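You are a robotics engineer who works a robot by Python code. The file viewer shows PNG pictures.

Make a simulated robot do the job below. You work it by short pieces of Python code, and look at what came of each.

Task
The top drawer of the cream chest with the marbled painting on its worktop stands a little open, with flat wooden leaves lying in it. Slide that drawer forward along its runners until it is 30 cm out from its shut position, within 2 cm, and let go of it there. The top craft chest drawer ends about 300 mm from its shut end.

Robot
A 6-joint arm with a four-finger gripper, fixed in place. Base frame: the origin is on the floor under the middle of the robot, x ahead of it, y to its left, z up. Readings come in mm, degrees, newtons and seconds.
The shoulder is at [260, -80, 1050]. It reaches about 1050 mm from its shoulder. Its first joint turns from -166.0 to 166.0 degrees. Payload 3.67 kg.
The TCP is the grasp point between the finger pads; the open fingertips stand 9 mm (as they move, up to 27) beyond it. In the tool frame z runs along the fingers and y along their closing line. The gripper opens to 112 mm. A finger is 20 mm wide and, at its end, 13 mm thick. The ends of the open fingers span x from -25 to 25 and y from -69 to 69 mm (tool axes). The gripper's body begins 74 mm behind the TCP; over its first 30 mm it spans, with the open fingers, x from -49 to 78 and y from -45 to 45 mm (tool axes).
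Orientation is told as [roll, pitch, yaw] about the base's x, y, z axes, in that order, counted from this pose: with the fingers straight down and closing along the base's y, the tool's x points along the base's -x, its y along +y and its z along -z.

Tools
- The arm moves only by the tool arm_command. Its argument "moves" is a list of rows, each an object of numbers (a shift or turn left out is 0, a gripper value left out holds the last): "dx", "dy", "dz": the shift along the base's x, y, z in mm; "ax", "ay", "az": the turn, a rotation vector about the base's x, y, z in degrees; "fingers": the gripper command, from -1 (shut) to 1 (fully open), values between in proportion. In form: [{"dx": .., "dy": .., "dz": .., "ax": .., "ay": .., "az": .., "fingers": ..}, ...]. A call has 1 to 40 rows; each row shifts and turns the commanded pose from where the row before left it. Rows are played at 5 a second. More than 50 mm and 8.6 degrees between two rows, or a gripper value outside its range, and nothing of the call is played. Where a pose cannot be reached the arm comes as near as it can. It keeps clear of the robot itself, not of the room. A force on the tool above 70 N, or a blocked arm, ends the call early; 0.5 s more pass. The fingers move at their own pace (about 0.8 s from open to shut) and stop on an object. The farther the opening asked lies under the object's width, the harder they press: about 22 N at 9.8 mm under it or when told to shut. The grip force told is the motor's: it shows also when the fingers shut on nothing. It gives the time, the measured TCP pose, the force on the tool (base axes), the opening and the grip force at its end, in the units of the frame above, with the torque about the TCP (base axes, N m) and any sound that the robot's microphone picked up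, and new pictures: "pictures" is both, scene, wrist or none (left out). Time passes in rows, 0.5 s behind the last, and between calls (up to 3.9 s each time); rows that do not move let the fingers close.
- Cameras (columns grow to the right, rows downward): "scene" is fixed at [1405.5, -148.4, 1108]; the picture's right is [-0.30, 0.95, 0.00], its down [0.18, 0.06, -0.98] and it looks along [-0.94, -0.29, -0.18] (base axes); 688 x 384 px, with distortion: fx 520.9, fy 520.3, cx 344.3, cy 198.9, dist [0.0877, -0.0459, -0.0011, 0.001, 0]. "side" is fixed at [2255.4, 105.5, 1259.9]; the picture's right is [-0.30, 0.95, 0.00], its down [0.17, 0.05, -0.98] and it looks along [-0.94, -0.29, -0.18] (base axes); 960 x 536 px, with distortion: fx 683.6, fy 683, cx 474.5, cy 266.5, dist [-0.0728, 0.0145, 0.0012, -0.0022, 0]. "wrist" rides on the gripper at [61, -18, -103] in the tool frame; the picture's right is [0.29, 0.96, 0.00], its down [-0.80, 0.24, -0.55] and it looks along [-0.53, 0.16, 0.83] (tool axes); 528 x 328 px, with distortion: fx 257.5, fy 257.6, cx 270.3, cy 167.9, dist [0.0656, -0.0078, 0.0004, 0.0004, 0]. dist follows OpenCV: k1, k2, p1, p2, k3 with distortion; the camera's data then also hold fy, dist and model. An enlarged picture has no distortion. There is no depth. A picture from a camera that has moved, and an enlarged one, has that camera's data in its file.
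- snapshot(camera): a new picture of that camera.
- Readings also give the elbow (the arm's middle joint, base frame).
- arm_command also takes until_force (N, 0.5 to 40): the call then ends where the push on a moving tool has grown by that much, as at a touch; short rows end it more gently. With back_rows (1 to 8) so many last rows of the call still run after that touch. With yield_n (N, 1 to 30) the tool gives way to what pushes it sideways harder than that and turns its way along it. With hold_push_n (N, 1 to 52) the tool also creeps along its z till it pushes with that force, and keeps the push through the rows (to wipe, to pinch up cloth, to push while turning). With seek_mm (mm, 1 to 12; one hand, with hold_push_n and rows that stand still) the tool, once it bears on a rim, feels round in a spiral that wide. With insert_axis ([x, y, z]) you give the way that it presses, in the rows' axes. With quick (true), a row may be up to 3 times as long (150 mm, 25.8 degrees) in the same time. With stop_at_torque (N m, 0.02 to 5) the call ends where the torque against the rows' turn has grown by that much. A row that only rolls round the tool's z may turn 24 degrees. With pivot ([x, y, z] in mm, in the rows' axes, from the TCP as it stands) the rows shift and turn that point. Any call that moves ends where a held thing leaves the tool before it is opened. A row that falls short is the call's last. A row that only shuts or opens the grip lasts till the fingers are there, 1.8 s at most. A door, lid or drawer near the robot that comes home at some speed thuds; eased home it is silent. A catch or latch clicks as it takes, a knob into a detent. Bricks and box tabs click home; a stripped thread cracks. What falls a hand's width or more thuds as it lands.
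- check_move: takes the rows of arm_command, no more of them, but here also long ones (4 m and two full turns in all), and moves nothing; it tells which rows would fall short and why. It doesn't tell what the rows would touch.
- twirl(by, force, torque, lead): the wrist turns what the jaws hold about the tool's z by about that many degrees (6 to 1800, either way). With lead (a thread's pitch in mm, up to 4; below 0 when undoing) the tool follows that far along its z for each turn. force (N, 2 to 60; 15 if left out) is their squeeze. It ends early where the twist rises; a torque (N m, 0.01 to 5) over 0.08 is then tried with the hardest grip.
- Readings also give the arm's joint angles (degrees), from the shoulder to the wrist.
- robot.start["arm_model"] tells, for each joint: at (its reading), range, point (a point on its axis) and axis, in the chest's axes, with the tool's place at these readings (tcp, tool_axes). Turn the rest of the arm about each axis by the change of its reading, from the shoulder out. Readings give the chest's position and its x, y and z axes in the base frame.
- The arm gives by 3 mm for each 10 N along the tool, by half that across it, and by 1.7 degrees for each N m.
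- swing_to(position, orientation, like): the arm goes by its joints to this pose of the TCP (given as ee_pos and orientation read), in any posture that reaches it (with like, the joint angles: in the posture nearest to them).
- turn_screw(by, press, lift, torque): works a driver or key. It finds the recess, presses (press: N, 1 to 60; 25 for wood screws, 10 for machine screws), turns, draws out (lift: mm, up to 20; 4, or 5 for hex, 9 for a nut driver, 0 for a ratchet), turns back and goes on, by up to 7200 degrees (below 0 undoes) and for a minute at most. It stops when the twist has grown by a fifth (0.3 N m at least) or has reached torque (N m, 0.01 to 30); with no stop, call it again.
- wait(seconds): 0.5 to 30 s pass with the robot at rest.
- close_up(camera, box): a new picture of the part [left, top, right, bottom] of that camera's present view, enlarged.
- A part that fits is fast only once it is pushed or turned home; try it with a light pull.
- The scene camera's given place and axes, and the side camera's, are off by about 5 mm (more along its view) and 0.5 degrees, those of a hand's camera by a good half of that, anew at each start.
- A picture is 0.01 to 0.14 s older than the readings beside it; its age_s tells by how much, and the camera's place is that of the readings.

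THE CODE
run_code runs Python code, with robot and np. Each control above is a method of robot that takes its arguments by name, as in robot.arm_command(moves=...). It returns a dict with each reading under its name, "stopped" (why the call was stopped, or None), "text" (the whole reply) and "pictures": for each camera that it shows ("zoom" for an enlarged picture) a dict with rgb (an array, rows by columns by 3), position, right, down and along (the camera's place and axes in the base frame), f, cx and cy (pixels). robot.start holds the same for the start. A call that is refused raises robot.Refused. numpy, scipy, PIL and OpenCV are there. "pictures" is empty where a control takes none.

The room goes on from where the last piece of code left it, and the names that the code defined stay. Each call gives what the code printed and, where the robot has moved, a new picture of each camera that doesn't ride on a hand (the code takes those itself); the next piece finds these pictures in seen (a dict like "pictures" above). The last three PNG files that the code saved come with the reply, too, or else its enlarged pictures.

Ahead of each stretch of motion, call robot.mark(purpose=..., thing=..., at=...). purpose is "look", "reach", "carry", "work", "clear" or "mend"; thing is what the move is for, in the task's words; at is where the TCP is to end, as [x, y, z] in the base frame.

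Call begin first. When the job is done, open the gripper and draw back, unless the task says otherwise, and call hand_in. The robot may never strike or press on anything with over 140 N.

Request:
begin()

```text
The code runs in /workdir/runs/start0.
clock: 0.0
ee_pos: [95.9, -592.1, 953.3]
orientation: [-0.1, -0.1, 0.0]
ft_force: [-0.1, 0.1, -0.6]
moment: [-0.02, 0.0, -0.05]
gripper_width: 112.0
grip_force: 0.0
joint angles: [101.2, 26.7, 0.0, 104.9, 0.5, 48.4, -101.6]
elbow: [214.8, -302.2, 1411.3]
chest position: [266.9, -1.7, 1048.8]
chest axes: [[1.0, 0.0004, -0.007], [-0.0004, 1.0, 0.0018], [0.007, -0.0018, 1.0]]
at 0 s; pictures: scene, side
```

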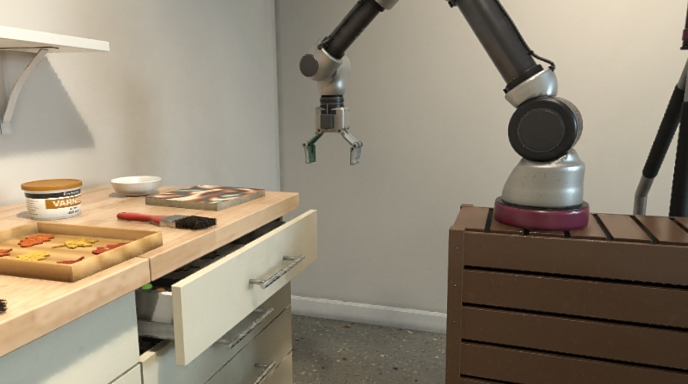

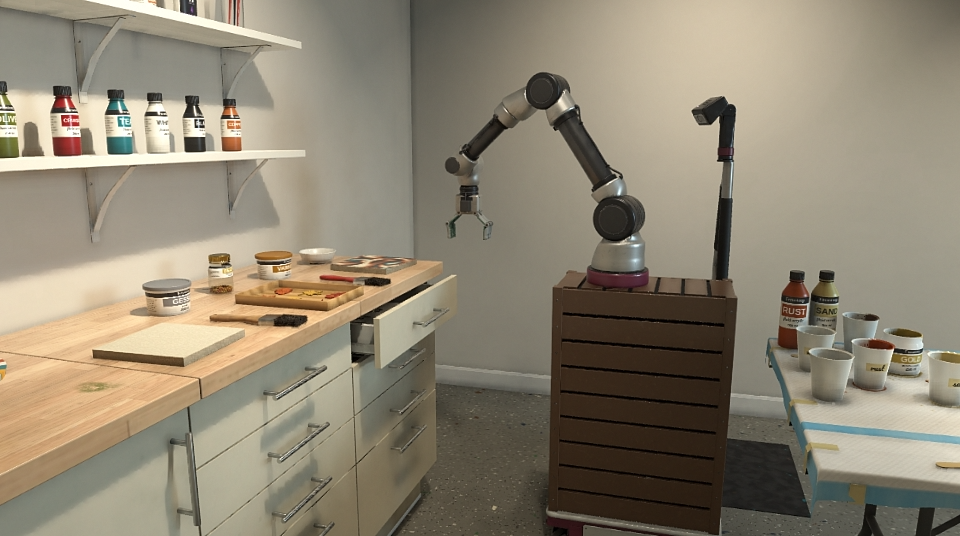

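```python
print(robot.start.keys())
print(robot.start['text'])
print(robot.start['arm_model'])
for k,v in robot.start['pictures'].items():
    print(k,{a:b for a,b in v.items() if a!='rgb'})
from PIL import Image
z1=robot.close_up(camera='scene',box=[120,180,340,384])['pictures']['zoom']
z2=robot.close_up(camera='side',box=[330,250,480,400])['pictures']['zoom']
w=robot.snapshot(camera='wrist')['pictures']
print(w.keys())
for z in (z1,z2,w['wrist']): print({a:b for a,b in z.items() if a!='rgb'}, z['rgb'].shape)
Image.fromarray(z1['rgb']).save('z1.png');Image.fromarray(z2['rgb']).save('z2.png');Image.fromarray(w['wrist']['rgb']).save('w.png')
```

```text
dict_keys(['stopped', 'text', 'clock', 'ee_pos', 'orientation', 'ft_force', 'moment', 'gripper_width', 'grip_force', 'joint angles', 'elbow', 'chest position', 'chest axes', 'pictures', 'arm_model'])
clock: 0.0
ee_pos: [95.9, -592.1, 953.3]
orientation: [-0.1, -0.1, 0.0]
ft_force: [-0.1, 0.1, -0.6]
moment: [-0.02, 0.0, -0.05]
gripper_width: 112.0
grip_force: 0.0
joint angles: [101.2, 26.7, 0.0, 104.9, 0.5, 48.4, -101.6]
elbow: [214.8, -302.2, 1411.3]
chest position: [266.9, -1.7, 1048.8]
chest axes: [[1.0, 0.0004, -0.007], [-0.0004, 1.0, 0.0018], [0.007, -0.0018, 1.0]]
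{'at': [101.22, 26.7, 0.0, 104.93, 0.48, 48.36, -101.56], 'range': [[-164.0, 164.0], [-84.0, 118.0], [0.0, 0.0], [2.0, 147.0], [-164.0, 164.0], [-115.0, 115.0], [-172.0, 172.0]], 'point': [[-6.3, -78.4, -149.3], [-7.3, -78.1, 0.7], [-19.2, -134.0, 114.4], [-53.9, -299.4, 361.6], [-76.2, -413.8, 311.6], [-179.8, -587.8, 140.9], [-178.9, -588.0, 70.9]], 'axis': [[0.007, -0.0018, -1.0], [0.9809, -0.1946, 0.0072], [0.0, 0.0, 0.0], [0.9809, -0.1946, 0.0072], [-0.1408, -0.7343, -0.664], [0.9797, -0.2001, 0.0135], [0.0132, -0.0031, -0.9999]], 'slides': [False, False, False, False, False, False, False], 'tcp': [-176.7, -588.5, -95.6], 'tool_axes': [[-0.9999, -0.0004, -0.0132], [-0.0004, 1.0, -0.0031], [0.0132, -0.0031, -0.9999]]}
scene {'position': array([1405.5, -148.4, 1108. ]), 'right': array([-0.2997,  0.954 ,  0.    ]), 'down': array([ 0.1765,  0.0555, -0.9827]), 'along': array([-0.9376, -0.2945, -0.185 ]), 'f': 520.9, 'cx': 344.3, 'cy': 198.9, 'fy': 520.3, 'dist': array([ 0.0877, -0.0459, -0.0011,  0.001 ,  0.    ]), 'model': 'radial', 'age_s': 0.1}
wrist {'position': array([  36.6, -611.5, 1056.8]), 'right': array([-0.2884,  0.9576,  0.0017]), 'down': array([0.7977, 0.2392, 0.5536]), 'along': array([ 0.5297,  0.161 , -0.8327]), 'f': 257.5, 'cx': 270.3, 'cy': 167.9, 'fy': 257.6, 'dist': array([ 0.0656, -0.0078,  0.0004,  0.0004,  0.    ]), 'model': 'radial', 'age_s': 0.028}
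side {'position': array([2255.4,  105.5, 1259.9]), 'right': array([-0.2966,  0.955 ,  0.    ]), 'down': array([ 0.1694,  0.0526, -0.9842]), 'along': array([-0.9399, -0.2919, -0.1773]), 'f': 683.6, 'cx': 474.5, 'cy': 266.5, 'fy': 683.0, 'dist': array([-0.0728,  0.0145,  0.0012, -0.0022,  0.    ]), 'model': 'radial', 'age_s': 0.104}
dict_keys(['wrist'])
{'position': array([1405.5, -148.4, 1108. ]), 'right': array([-0.2997,  0.954 ,  0.    ]), 'down': array([ 0.1765,  0.0555, -0.9827]), 'along': array([-0.9376, -0.2945, -0.185 ]), 'f': 983.1, 'cx': 556.8, 'cy': 35.6, 'age_s': 0.1} (382, 688, 3)
{'position': array([2255.4,  105.5, 1259.9]), 'right': array([-0.2966,  0.955 ,  0.    ]), 'down': array([ 0.1694,  0.0526, -0.9842]), 'along': array([-0.9399, -0.2919, -0.1773]), 'f': 2437.8, 'cx': 728.5, 'cy': 59.0, 'age_s': 0.104} (538, 960, 3)
{'position': array([  36.6, -611.5, 1056.8]), 'right': array([-0.2884,  0.9576,  0.0017]), 'down': array([0.7977, 0.2392, 0.5536]), 'along': array([ 0.5297,  0.161 , -0.8327]), 'f': 257.5, 'cx': 270.3, 'cy': 167.9, 'fy': 257.6, 'dist': array([ 0.0656, -0.0078,  0.0004,  0.0004,  0.    ]), 'model': 'radial', 'age_s': 0.028} (328, 528, 3)
at 0 s; pictures: z1.png, z2.png, w.png
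```

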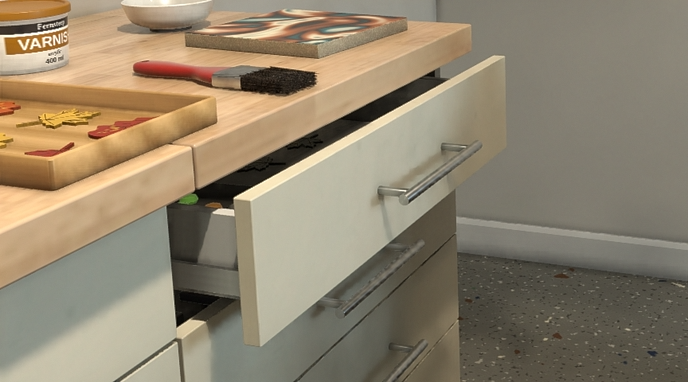

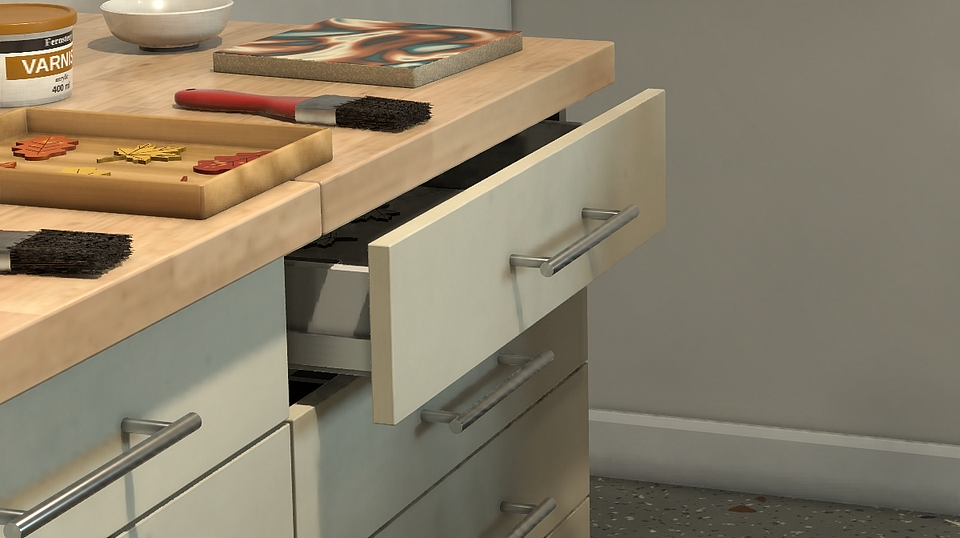

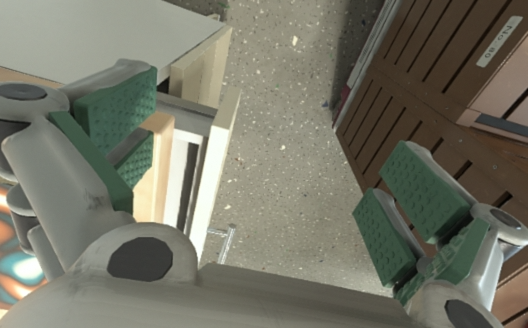

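```python
zw=robot.close_up(camera='wrist',box=[130,0,290,280])['pictures']['zoom']
print({a:b for a,b in zw.items() if a!='rgb'}, zw['rgb'].shape)
zw1=robot.close_up(camera='wrist',box=[130,10,310,140])['pictures']['zoom']
zw2=robot.close_up(camera='wrist',box=[160,190,280,280])['pictures']['zoom']
for z in (zw1,zw2): print({a:b for a,b in z.items() if a!='rgb'}, z['rgb'].shape)
def sv(z,n,s=2):
    im=Image.fromarray(z['rgb']); im.resize((im.width*s,im.height*s),Image.LANCZOS).save(n)
sv(zw,'a.png');sv(zw1,'b.png');sv(zw2,'c.png')
```

```text
{'position': array([  36.6, -611.5, 1056.8]), 'right': array([-0.2884,  0.9576,  0.0017]), 'down': array([0.7977, 0.2392, 0.5536]), 'along': array([ 0.5297,  0.161 , -0.8327]), 'f': 308.3, 'cx': 316.5, 'cy': 195.9, 'age_s': 0.028} (328, 528, 3)
{'position': array([  36.6, -611.5, 1056.8]), 'right': array([-0.2884,  0.9576,  0.0017]), 'down': array([0.7977, 0.2392, 0.5536]), 'along': array([ 0.5297,  0.161 , -0.8327]), 'f': 666.8, 'cx': 391.1, 'cy': 399.3, 'age_s': 0.028} (328, 528, 3)
{'position': array([  36.6, -611.5, 1056.8]), 'right': array([-0.2884,  0.9576,  0.0017]), 'down': array([0.7977, 0.2392, 0.5536]), 'along': array([ 0.5297,  0.161 , -0.8327]), 'f': 951.8, 'cx': 447.7, 'cy': -80.8, 'age_s': 0.028} (328, 528, 3)
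at 0 s; pictures: a.png, b.png, c.png
```

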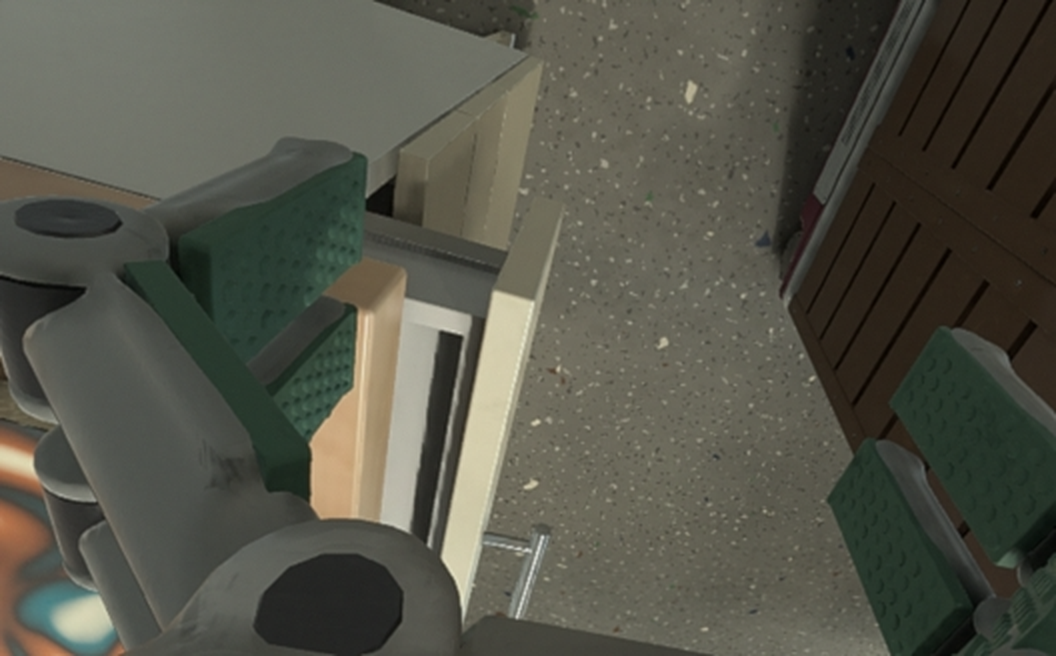

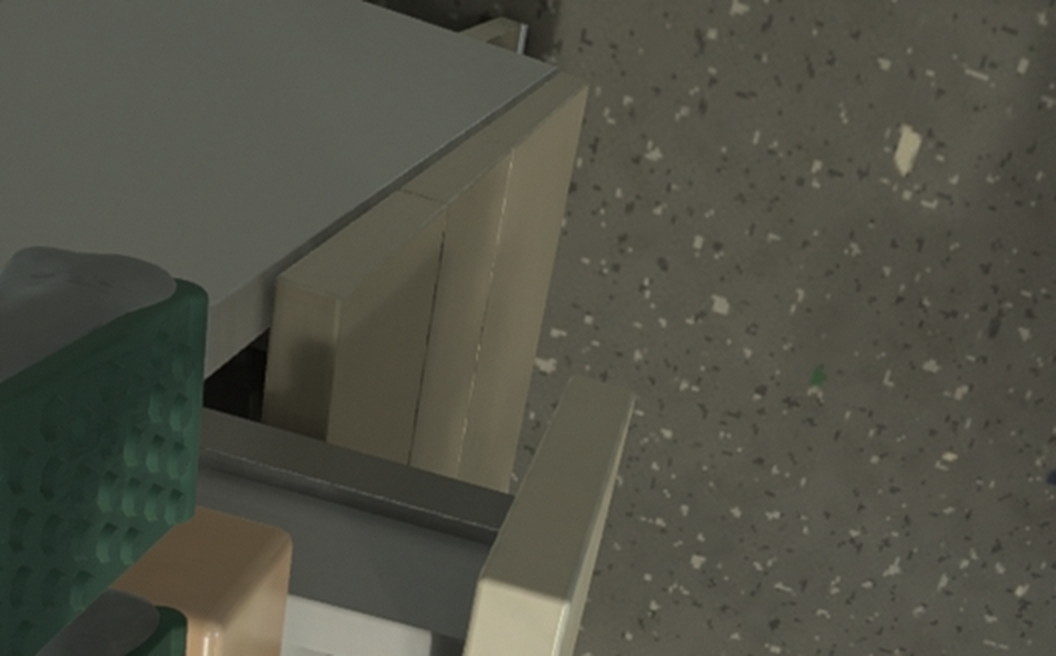

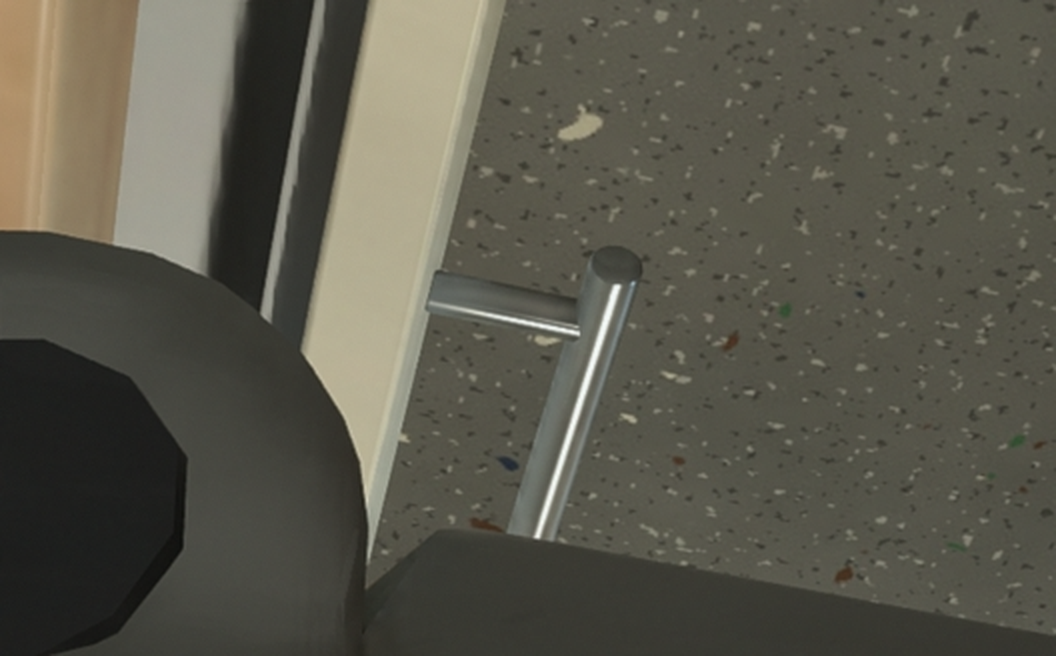

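```python
s1=robot.close_up(camera='scene',box=[230,195,345,300])['pictures']['zoom']
s2=robot.close_up(camera='scene',box=[110,265,230,380])['pictures']['zoom']
d1=robot.close_up(camera='side',box=[340,260,480,380])['pictures']['zoom']
for z in (s1,s2,d1): print({a:b for a,b in z.items() if a in('f','cx','cy')}, z['rgb'].shape)
sv(s1,'a.png');sv(s2,'b.png');sv(d1,'c.png')
```

```text
{'f': 1897.7, 'cx': 550.0, 'cy': 14.2} (382, 688, 3)
{'f': 1747.2, 'cx': 920.7, 'cy': -219.2} (382, 688, 3)
{'f': 3051.6, 'cx': 768.5, 'cy': 29.0} (538, 960, 3)
at 0 s; pictures: a.png, b.png, c.png
```

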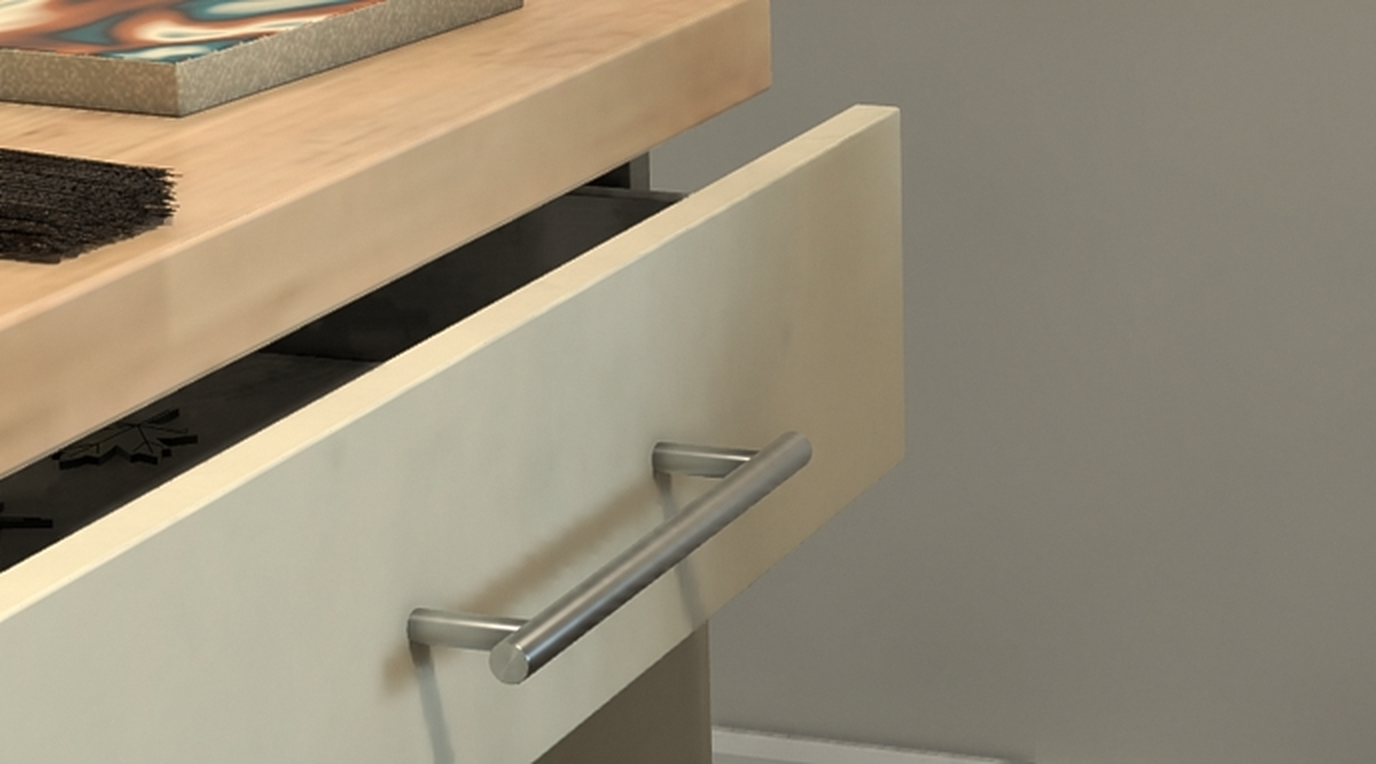

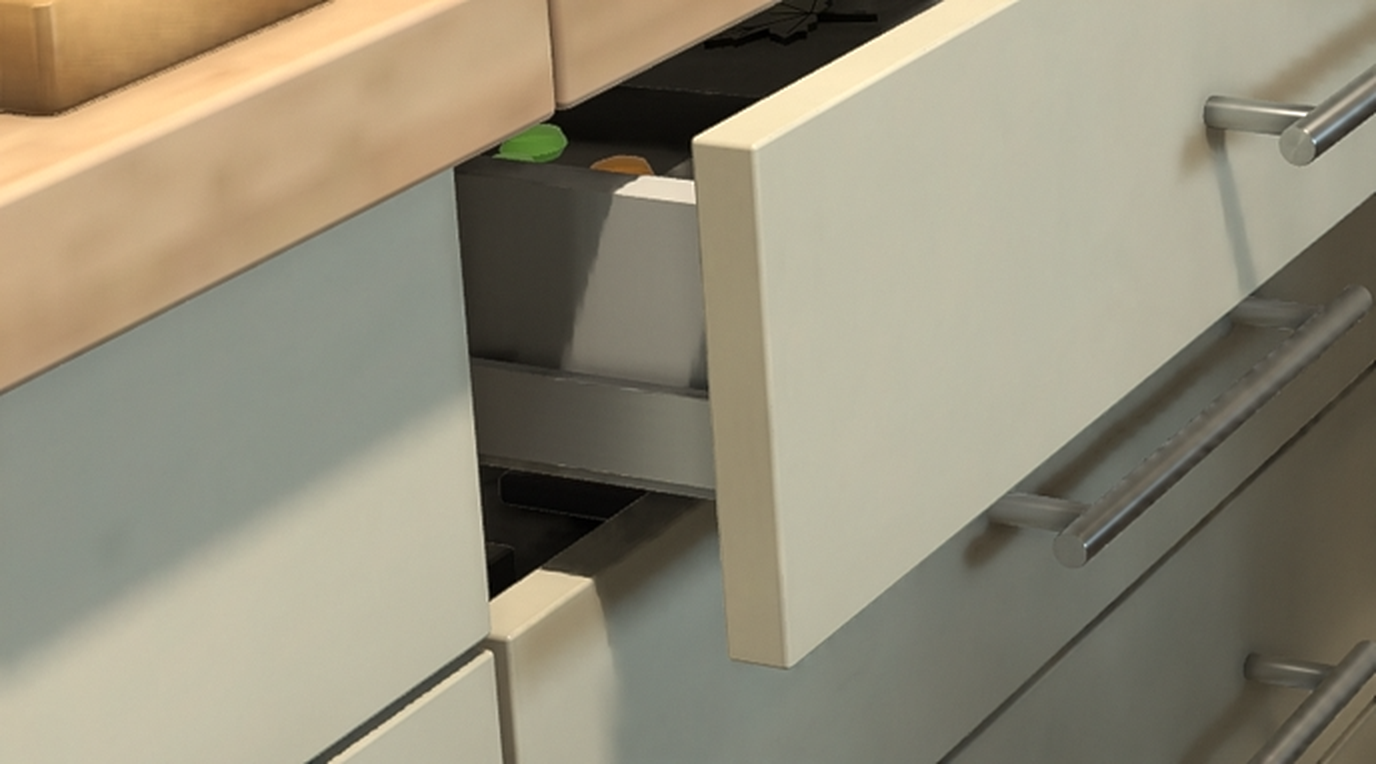

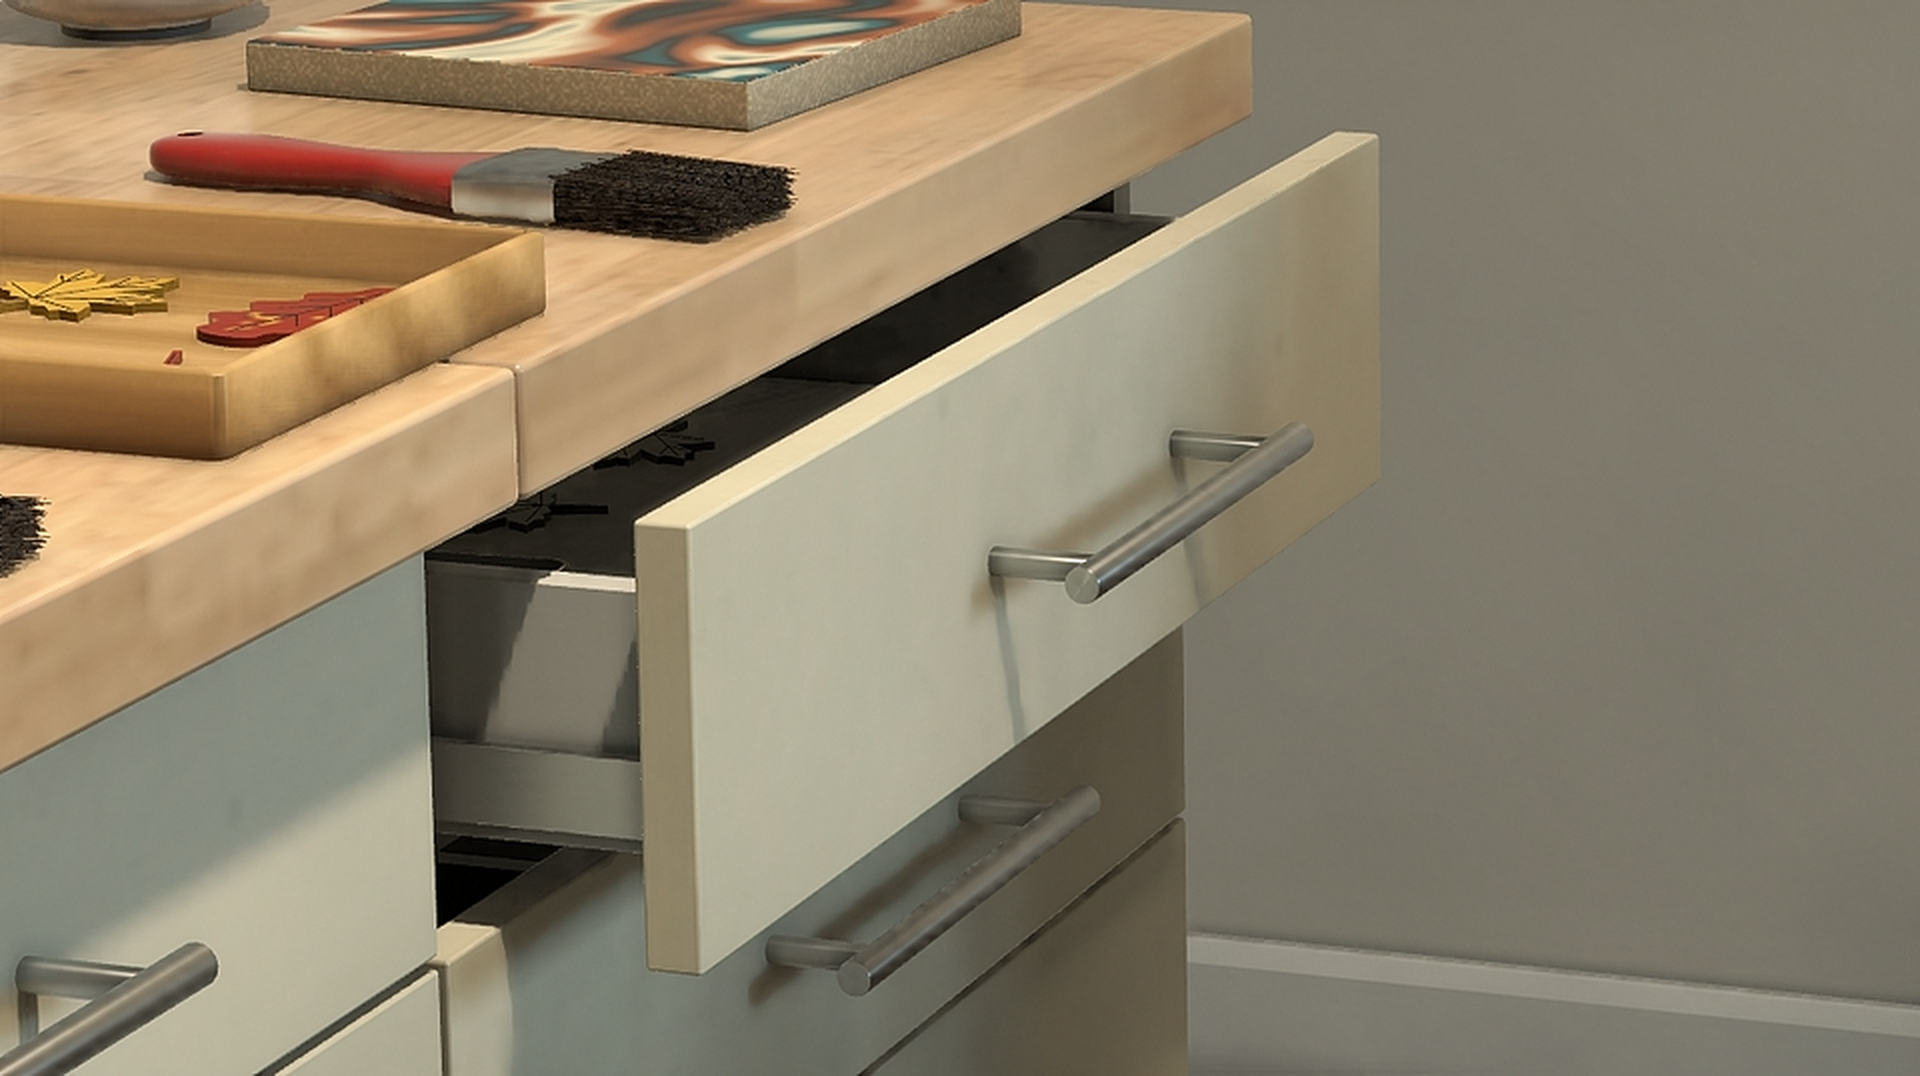

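```python
def ray(z,u,v,s=2):
    u=(u+0.5)/s-0.5; v=(v+0.5)/s-0.5
    d=z['along']+z['right']*(u-z['cx'])/z['f']+z['down']*(v-z['cy'])/z['f']
    return np.array(z['position'],float), d/np.linalg.norm(d)
def tri(obs):
    A=np.zeros((3,3));b=np.zeros(3);R=[ray(*o) for o in obs]
    for p,d in R:
        M=np.eye(3)-np.outer(d,d);A+=M;b+=M@p
    X=np.linalg.solve(A,b)
    return X,[round(float(np.linalg.norm(np.cross(X-p,d))),1) for p,d in R]
P={
'far_top_front':[(s1,899,108),(d1,1378,135),(zw1,567,603)],
'far_top_back':[(s1,856,104),(d1,1337,131),(zw1,480,579)],
'far_bot_front':[(s1,904,460),(d1,1381,476),(zw1,636,396)],
'near_top_front':[(s2,756,149),(d1,689,528)],
'near_top_back':[(s2,692,141),(d1,635,522)],
'near_bot_front':[(s2,790,668),(d1,701,975)],
'bar_far':[(s1,794,449),(d1,1297,438),(zw2,617,265)],
'bar_near':[(s1,509,663),(d1,1082,585)],
'post_far':[(s1,657,458),(d1,1175,444)],
'post_near':[(s1,412,625),(d1,993,561)],
'd2_near_top_front':[(s2,509,641),(d1,445,965)],
'd2_bar_near':[(s2,1072,548),(d1,853,978)],
'd2_bar_far':[(s2,1357,300),(d1,1085,800)],
'top_far':[(d1,1251,15),(zw1,212,630)],
'top_far_bot':[(s1,771,87),(d1,1252,112),(zw1,292,537)],
'd2_far_bot':[(d1,1184,812),(zw1,446,207)],
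}
X={}
for k,o in P.items():
    X[k],e=tri(o);print(k,X[k].round(1),e)
    if len(o)==3: print('    ',tri(o[:2])[0].round(1),tri([o[0],o[2]])[0].round(1),tri(o[1:])[0].round(1))
```

```text
far_top_front [ 150. -616.  829.] [3.2, 5.6, 2.8]
     [ 380.1 -532.3  878. ] [ 151.7 -618.5  827.4] [ 148.6 -614.9  830.8]
far_top_back [ 149.6 -632.4  829.5] [3.5, 5.7, 2.7]
     [ 367.6 -550.9  875.8] [ 151.4 -635.1  827.8] [ 148.  -631.1  831.5]
far_bot_front [ 150.8 -615.   698.2] [3.6, 5.6, 2.5]
     [ 267.2 -572.2  732.7] [ 152.2 -617.5  695.9] [ 149.5 -613.9  700.5]
near_top_front [ 777.3 -596.6  837.9] [0.3, 0.3]
near_top_back [ 778.9 -612.   838.7] [0.2, 0.2]
near_bot_front [ 767.2 -602.2  707.1] [1.4, 1.4]
bar_far [ 347.4 -578.2  762.3] [3.0, 5.2, 2.6]
     [ 436.  -543.   788.2] [ 349.6 -580.3  761. ] [ 344.9 -577.5  763.8]
bar_near [ 598.7 -553.6  779.9] [1.6, 1.6]
post_far [ 455.3 -577.5  788.1] [1.6, 1.6]
post_near [ 582.4 -588.8  780.5] [1.5, 1.5]
d2_near_top_front [ 765.7 -681.6  701.1] [0.6, 0.6]
d2_bar_near [ 573.8 -642.1  639.4] [1.5, 1.5]
d2_bar_far [ 397.3 -634.1  646.2] [2.0, 2.0]
top_far [ 146.6 -664.5  873.9] [3.4, 3.4]
top_far_bot [ 149.  -665.6  834.2] [3.9, 5.3, 2.2]
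     [ 328.4 -594.8  871.6] [ 150.9 -668.2  831.9] [ 147.1 -664.1  836.9]
d2_far_bot [ 149.2 -693.8  562.5] [3.4, 3.4]
at 0 s; pictures: none, as the robot has not moved
```

```python
from scipy.optimize import least_squares
from scipy.spatial.transform import Rotation as Ro
names=['x0','y0','th','W','q','zt','H','t','L','s','zh','gap','zh2','Lp','H2']
init=dict(x0=150,y0=-695,th=0,W=600,q=80,zt=829,H=131,t=18,L=200,s=35,zh=762,gap=3,zh2=628,Lp=160,H2=131)
def pt(m,k,q=None):
    q=m['q'] if q is None else q
    W=m['W'];zt=m['zt'];z2=zt-m['H']-m['gap']
    a={'far_top_front':(0,q,zt),'far_top_back':(0,q-m['t'],zt),'far_bot_front':(0,q,zt-m['H']),'far_bot_back':(0,q-m['t'],zt-m['H']),
    'near_top_front':(W,q,zt),'near_top_back':(W,q-m['t'],zt),'near_bot_front':(W,q,zt-m['H']),'near_bot_back':(W,q-m['t'],zt-m['H']),
    'bar_far':(W/2-m['L']/2,q+m['s'],m['zh']),'bar_near':(W/2+m['L']/2,q+m['s'],m['zh']),'bar_mid':(W/2,q+m['s'],m['zh']),
    'post_far':(W/2-m['Lp']/2,q,m['zh']),'post_near':(W/2+m['Lp']/2,q,m['zh']),
    'd2_near_top_front':(W,0,z2),'d2_far_top_front':(0,0,z2),'d2_far_top_back':(0,-m['t'],z2),'d2_far_bot':(0,0,z2-m['H2']),
    'd2_bar_far':(W/2-m['L']/2,m['s'],m['zh2']),'d2_bar_near':(W/2+m['L']/2,m['s'],m['zh2']),
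    'd2_post_far':(W/2-m['Lp']/2,0,m['zh2']),'d2_post_near':(W/2+m['Lp']/2,0,m['zh2'])}[k]
    c,s=np.cos(np.radians(m['th'])),np.sin(np.radians(m['th']))
    return np.array([m['x0']+c*a[0]-s*a[1],m['y0']+s*a[0]+c*a[1],a[2]])
def camid(z):
    return 0 if abs(z['position'][0]-1405.5)<1 else 1 if abs(z['position'][0]-2255.4)<1 else 2
def proj(z,Xp,e,s=2):
    R=np.array([z['right'],z['down'],z['along']])
    c=R@(Xp-z['position'])-e[:3]
    c=Ro.from_rotvec(np.radians(e[3:])).apply(c)
    return (np.array([z['cx']+z['f']*c[0]/c[2],z['cy']+z['f']*c[1]/c[2]])+0.5)*s-0.5
OBS=[(k,o,None) for k,oo in P.items() if not k.startswith('top') for o in oo]
OBS+=[('d2_far_top_front',(zw1,339,296),None),('d2_far_top_back',(zw1,277,275),None),('far_bot_back',(zw1,573,376),None),('near_bot_back',(s2,729,659),None),('near_bot_back',(d1,648,969),None),
('bar_near',(s2,1297,146),None),('post_near',(s2,1208,111),None),('d2_post_near',(s2,993,509),None),('d2_post_near',(d1,770,950),None),('d2_post_far',(d1,963,809),None)]
def fit(OBS,nq=0,verbose=True):
    n=len(names)
    def res(p):
        m=dict(zip(names,p[:n]));E=p[n:n+18].reshape(3,6);Q=p[n+18:]
        r=[]
        for k,(z,u,v),qi in OBS:
            r+=list((proj(z,pt(m,k,None if qi is None else Q[qi]),E[camid(z)])-[u,v])/2.5)
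        sg=np.array([[4,4,7,.4,.4,.4]]*2+[[2.3,2.3,4,.25,.25,.25]])
        r+=list((E/sg).ravel())
        return np.array(r)
    p0=np.r_[[init[k] for k in names],np.zeros(18),[300.]*nq]
    S=least_squares(res,p0)
    C=np.linalg.inv(S.jac.T@S.jac);sd=np.sqrt(np.diag(C))
    m=dict(zip(names,S.x[:n]))
    if verbose:
        for i,k in enumerate(names): print(k,round(S.x[i],2),'+-',round(sd[i],2))
        print(S.x[n:n+18].reshape(3,6).round(2)); print('Q',S.x[n+18:],sd[n+18:]); print('res',(S.fun[:-18]*2.5).round(1))
    return m,S.x[n:n+18].reshape(3,6),S.x[n+18:]
m,E,_=fit(OBS)
print(pt(m,'bar_mid'),pt(m,'bar_mid',300))
```

```text
x0 152.76 +- 2.66
y0 -699.19 +- 2.46
th -0.08 +- 0.15
W 594.74 +- 2.69
q 80.32 +- 0.49
zt 825.62 +- 2.77
H 130.87 +- 0.62
t 16.77 +- 0.3
L 197.96 +- 1.43
s 38.24 +- 0.38
zh 759.73 +- 2.78
gap 5.45 +- 0.59
zh2 623.97 +- 3.08
Lp 160.04 +- 1.34
H2 132.25 +- 1.24
[[ 2.22 -0.6  -1.45  0.12  0.13 -0.35]
 [-2.55 -1.29  0.38  0.16  0.17 -0.12]
 [ 0.11 -0.35  1.61  0.06  0.14  0.22]]
Q [] []
res [ 0.3  0.3  1.2 -0.2  1.7 -0.6 -0.2  1.6 -0.5  1.3  0.3 -0.6  1.1 -2.5
  0.8  1.4 -1.5 -2.8 -1.2 -1.4 -0.3 -1.3  0.9 -0.6 -0.9  0.3  0.2  0.7
  0.4 -0.5 -0.1  0.4  0.8  0.1 -1.1  0.4  0.4  0.4  0.6  0.5 -0.9 -1.5
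 -2.2 -0.9  0.5  0.6 -1.3 -0.1  0.6  0.8  1.8  0.8 -1.6  2.7  1.1  1.2
 -0.9  0.7 -0.6  0.8  1.8 -0.4  0.3 -1.3  0.9  2.1 -1.7  3.6  0.6 -1.
  0.9 -0.4 -0.4 -0.2  0.7  0.3  0.4  0.5 -1.5 -2.5 -1.1 -0.6 -1.3 -2.2]
[ 450.29380972 -581.02198998  759.73031098] [ 450.58626959 -361.34409896  759.73031098]
at 0 s; pictures: none, as the robot has not moved
```

```python
g1=robot.close_up(camera='scene',box=[270,80,400,175])['pictures']['zoom']
g2=robot.close_up(camera='scene',box=[420,170,620,300])['pictures']['zoom']
g3=robot.close_up(camera='side',box=[520,230,760,360])['pictures']['zoom']
for z in (g1,g2,g3): print({a:b for a,b in z.items() if a in('f','cx','cy')}, z['rgb'].shape)
sv(g1,'a.png');sv(g2,'b.png');sv(g3,'c.png')
```

```text
{'f': 2107.3, 'cx': 381.5, 'cy': 478.9} (382, 688, 3)
{'f': 1536.7, 'cx': -165.2, 'cy': 84.9} (382, 688, 3)
{'f': 2681.6, 'cx': -178.7, 'cy': 155.5} (538, 960, 3)
at 0 s; pictures: a.png, b.png, c.png
```

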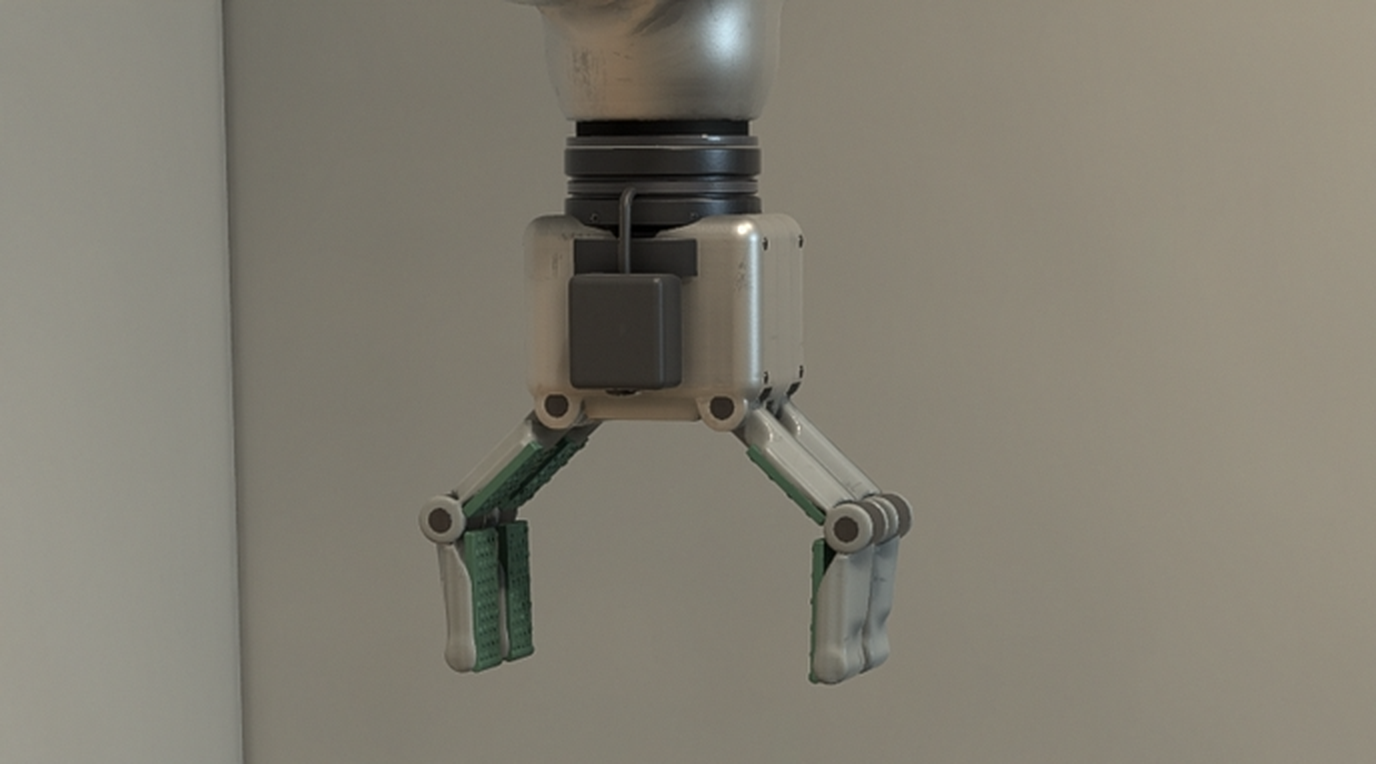

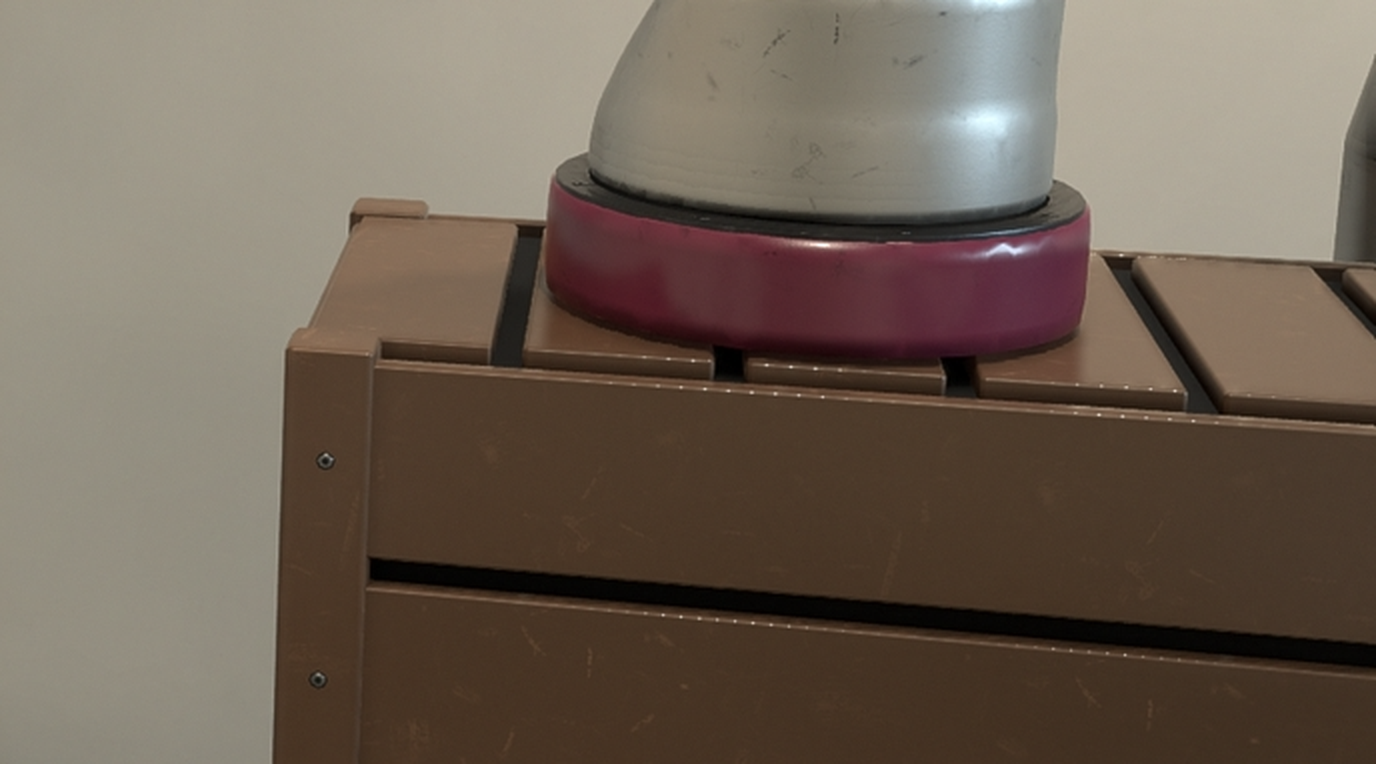

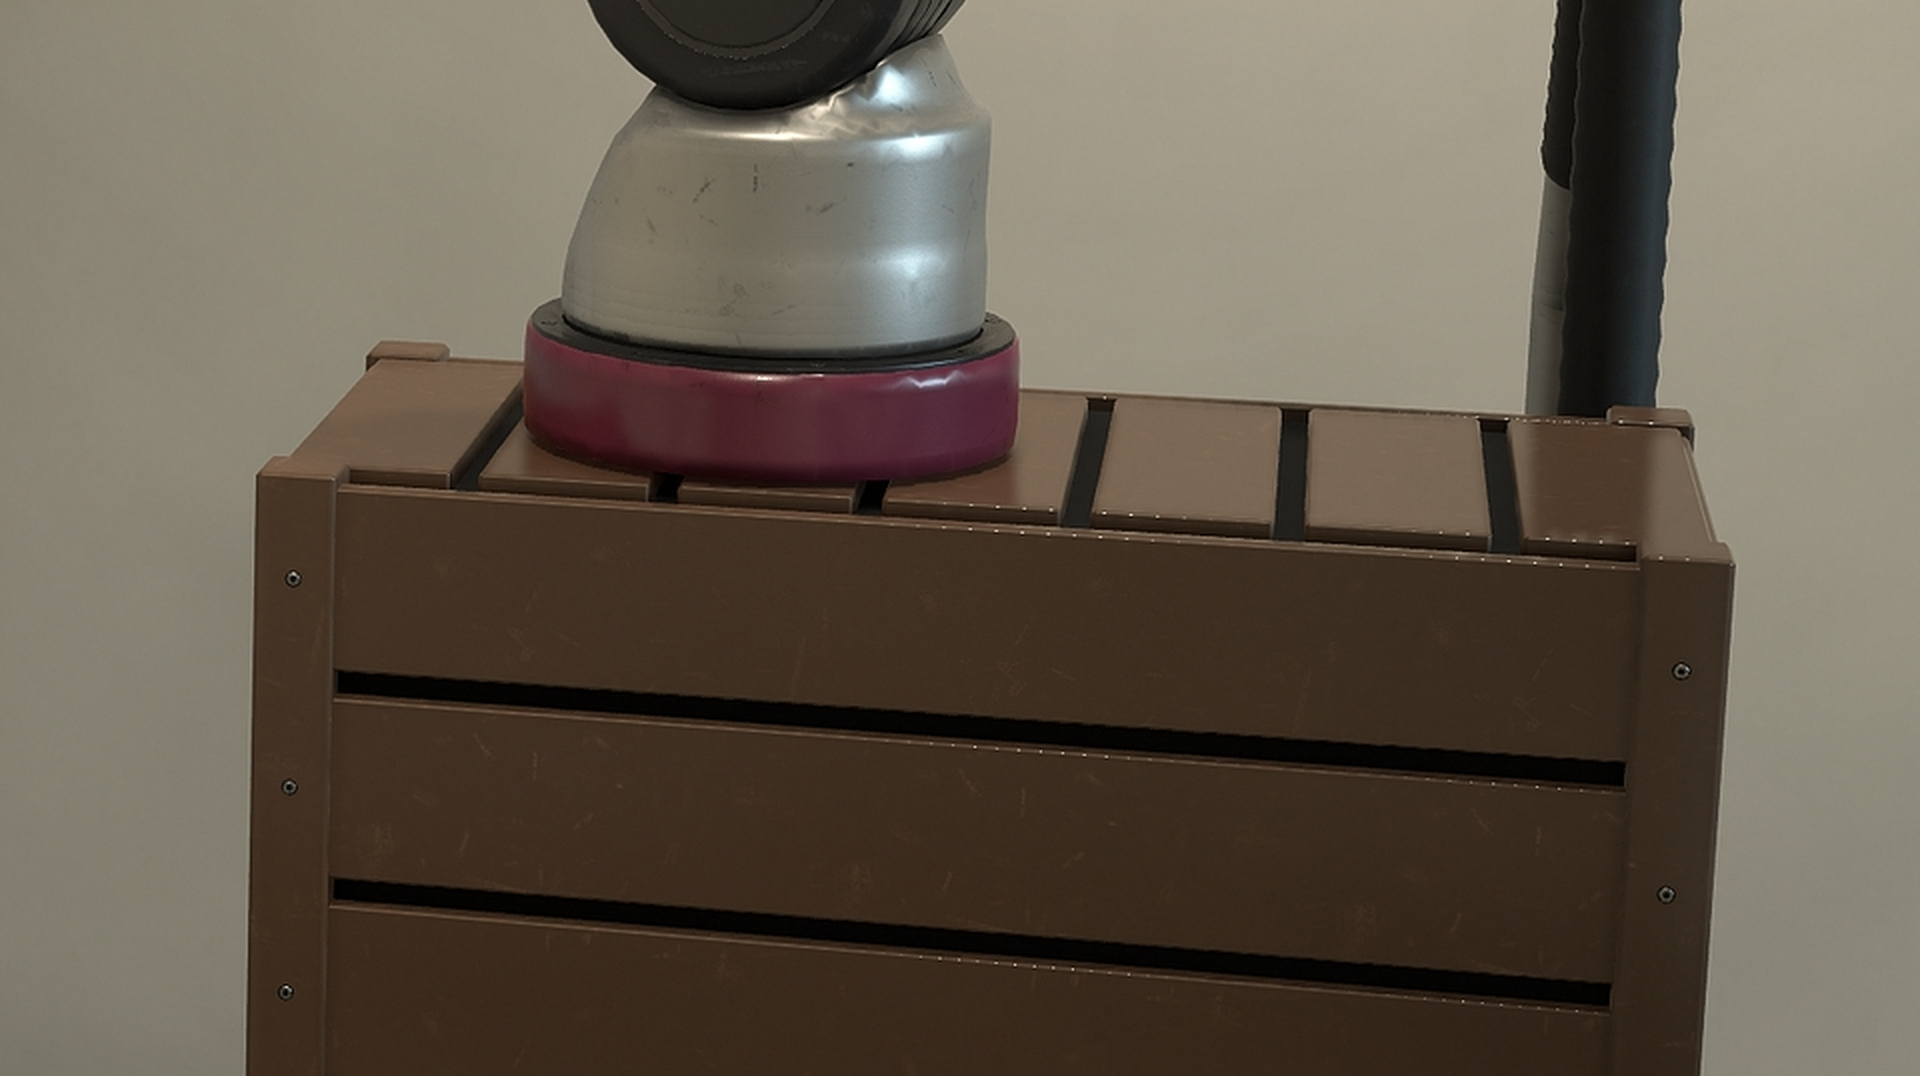

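```python
def rayc(z,u,v,E,s=2):
    e=E[camid(z)];u=(u+0.5)/s-0.5; v=(v+0.5)/s-0.5
    R=np.array([z['right'],z['down'],z['along']])
    c=Ro.from_rotvec(np.radians(e[3:])).inv().apply([(u-z['cx'])/z['f'],(v-z['cy'])/z['f'],1])
    d=R.T@c
    return z['position']+R.T@e[:3],d/np.linalg.norm(d)
def hit(z,u,v,ax,val,E=E,s=2):
    p,d=rayc(z,u,v,E,s);return p+d*(val-p[ax])/d[ax]
for zz in (845,855,865): print(hit(g2,288,348,2,zz).round(),hit(g3,258,476,2,zz).round(),hit(g3,1734,563,2,zz).round())
tilt=12
tz=np.array([0,-np.sin(np.radians(tilt)),-np.cos(np.radians(tilt))])
bar=pt(m,'bar_mid')
grasp=bar-8*tz
pre=bar-70*tz+[0,1,0]
p0=np.array(robot.start['ee_pos'])
def bez(Pts,n):
    Pts=[np.array(p,float) for p in Pts]
    t=np.linspace(0,1,1000)[:,None]
    C=(1-t)**3*Pts[0]+3*(1-t)**2*t*Pts[1]+3*(1-t)*t**2*Pts[2]+t**3*Pts[3]
    L=np.r_[0,np.cumsum(np.linalg.norm(np.diff(C,axis=0),axis=1))]
    s=(1-np.cos(np.linspace(0,np.pi,n+1)))/2
    return np.array([np.interp(s*L[-1],L,C[:,i]) for i in range(3)]).T,s
C,s=bez([p0,[280,-570,950],pre-85*tz,pre],15)
rows=[]
for i in range(15):
    d=C[i+1]-C[i];ds=s[i+1]-s[i]
    rows.append(dict(dx=d[0],dy=d[1],dz=d[2],ax=-(tilt-0.1)*ds,ay=0.1*ds,fingers=max(-0.43,1-1.43*(i+1)/8)))
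print(max(np.linalg.norm(np.diff(C,axis=0),axis=1)),pre,grasp)
d=grasp-pre
print(robot.check_move(moves=rows+[dict(dx=d[0],dy=d[1],dz=d[2]),dict(dy=110),dict(dy=120),dict(dy=12,dz=60),dict(dz=120)])['text'])
```

```text
[ 344. -256.  845.] [ 343. -260.  845.] [338. 249. 845.]
[ 384. -251.  855.] [ 389. -251.  855.] [384. 246. 855.]
[ 424. -247.  865.] [ 435. -243.  865.] [430. 242. 865.]
42.14184858970639 [ 450.29380972 -565.46817162  828.20064304] [ 450.29380972 -579.35869645  767.55549179]
would fall short: row 18, 19, 20 (row 18: joint 3 at its end (1 is at the shoulder); short by 59.0 mm and 0.0 degrees; no clear posture reaches the last pose from here; it does with the tool turned by [-11.0, 10.0, -2.0] degrees about the base axes)
at 0 s; pictures: scene, side
```

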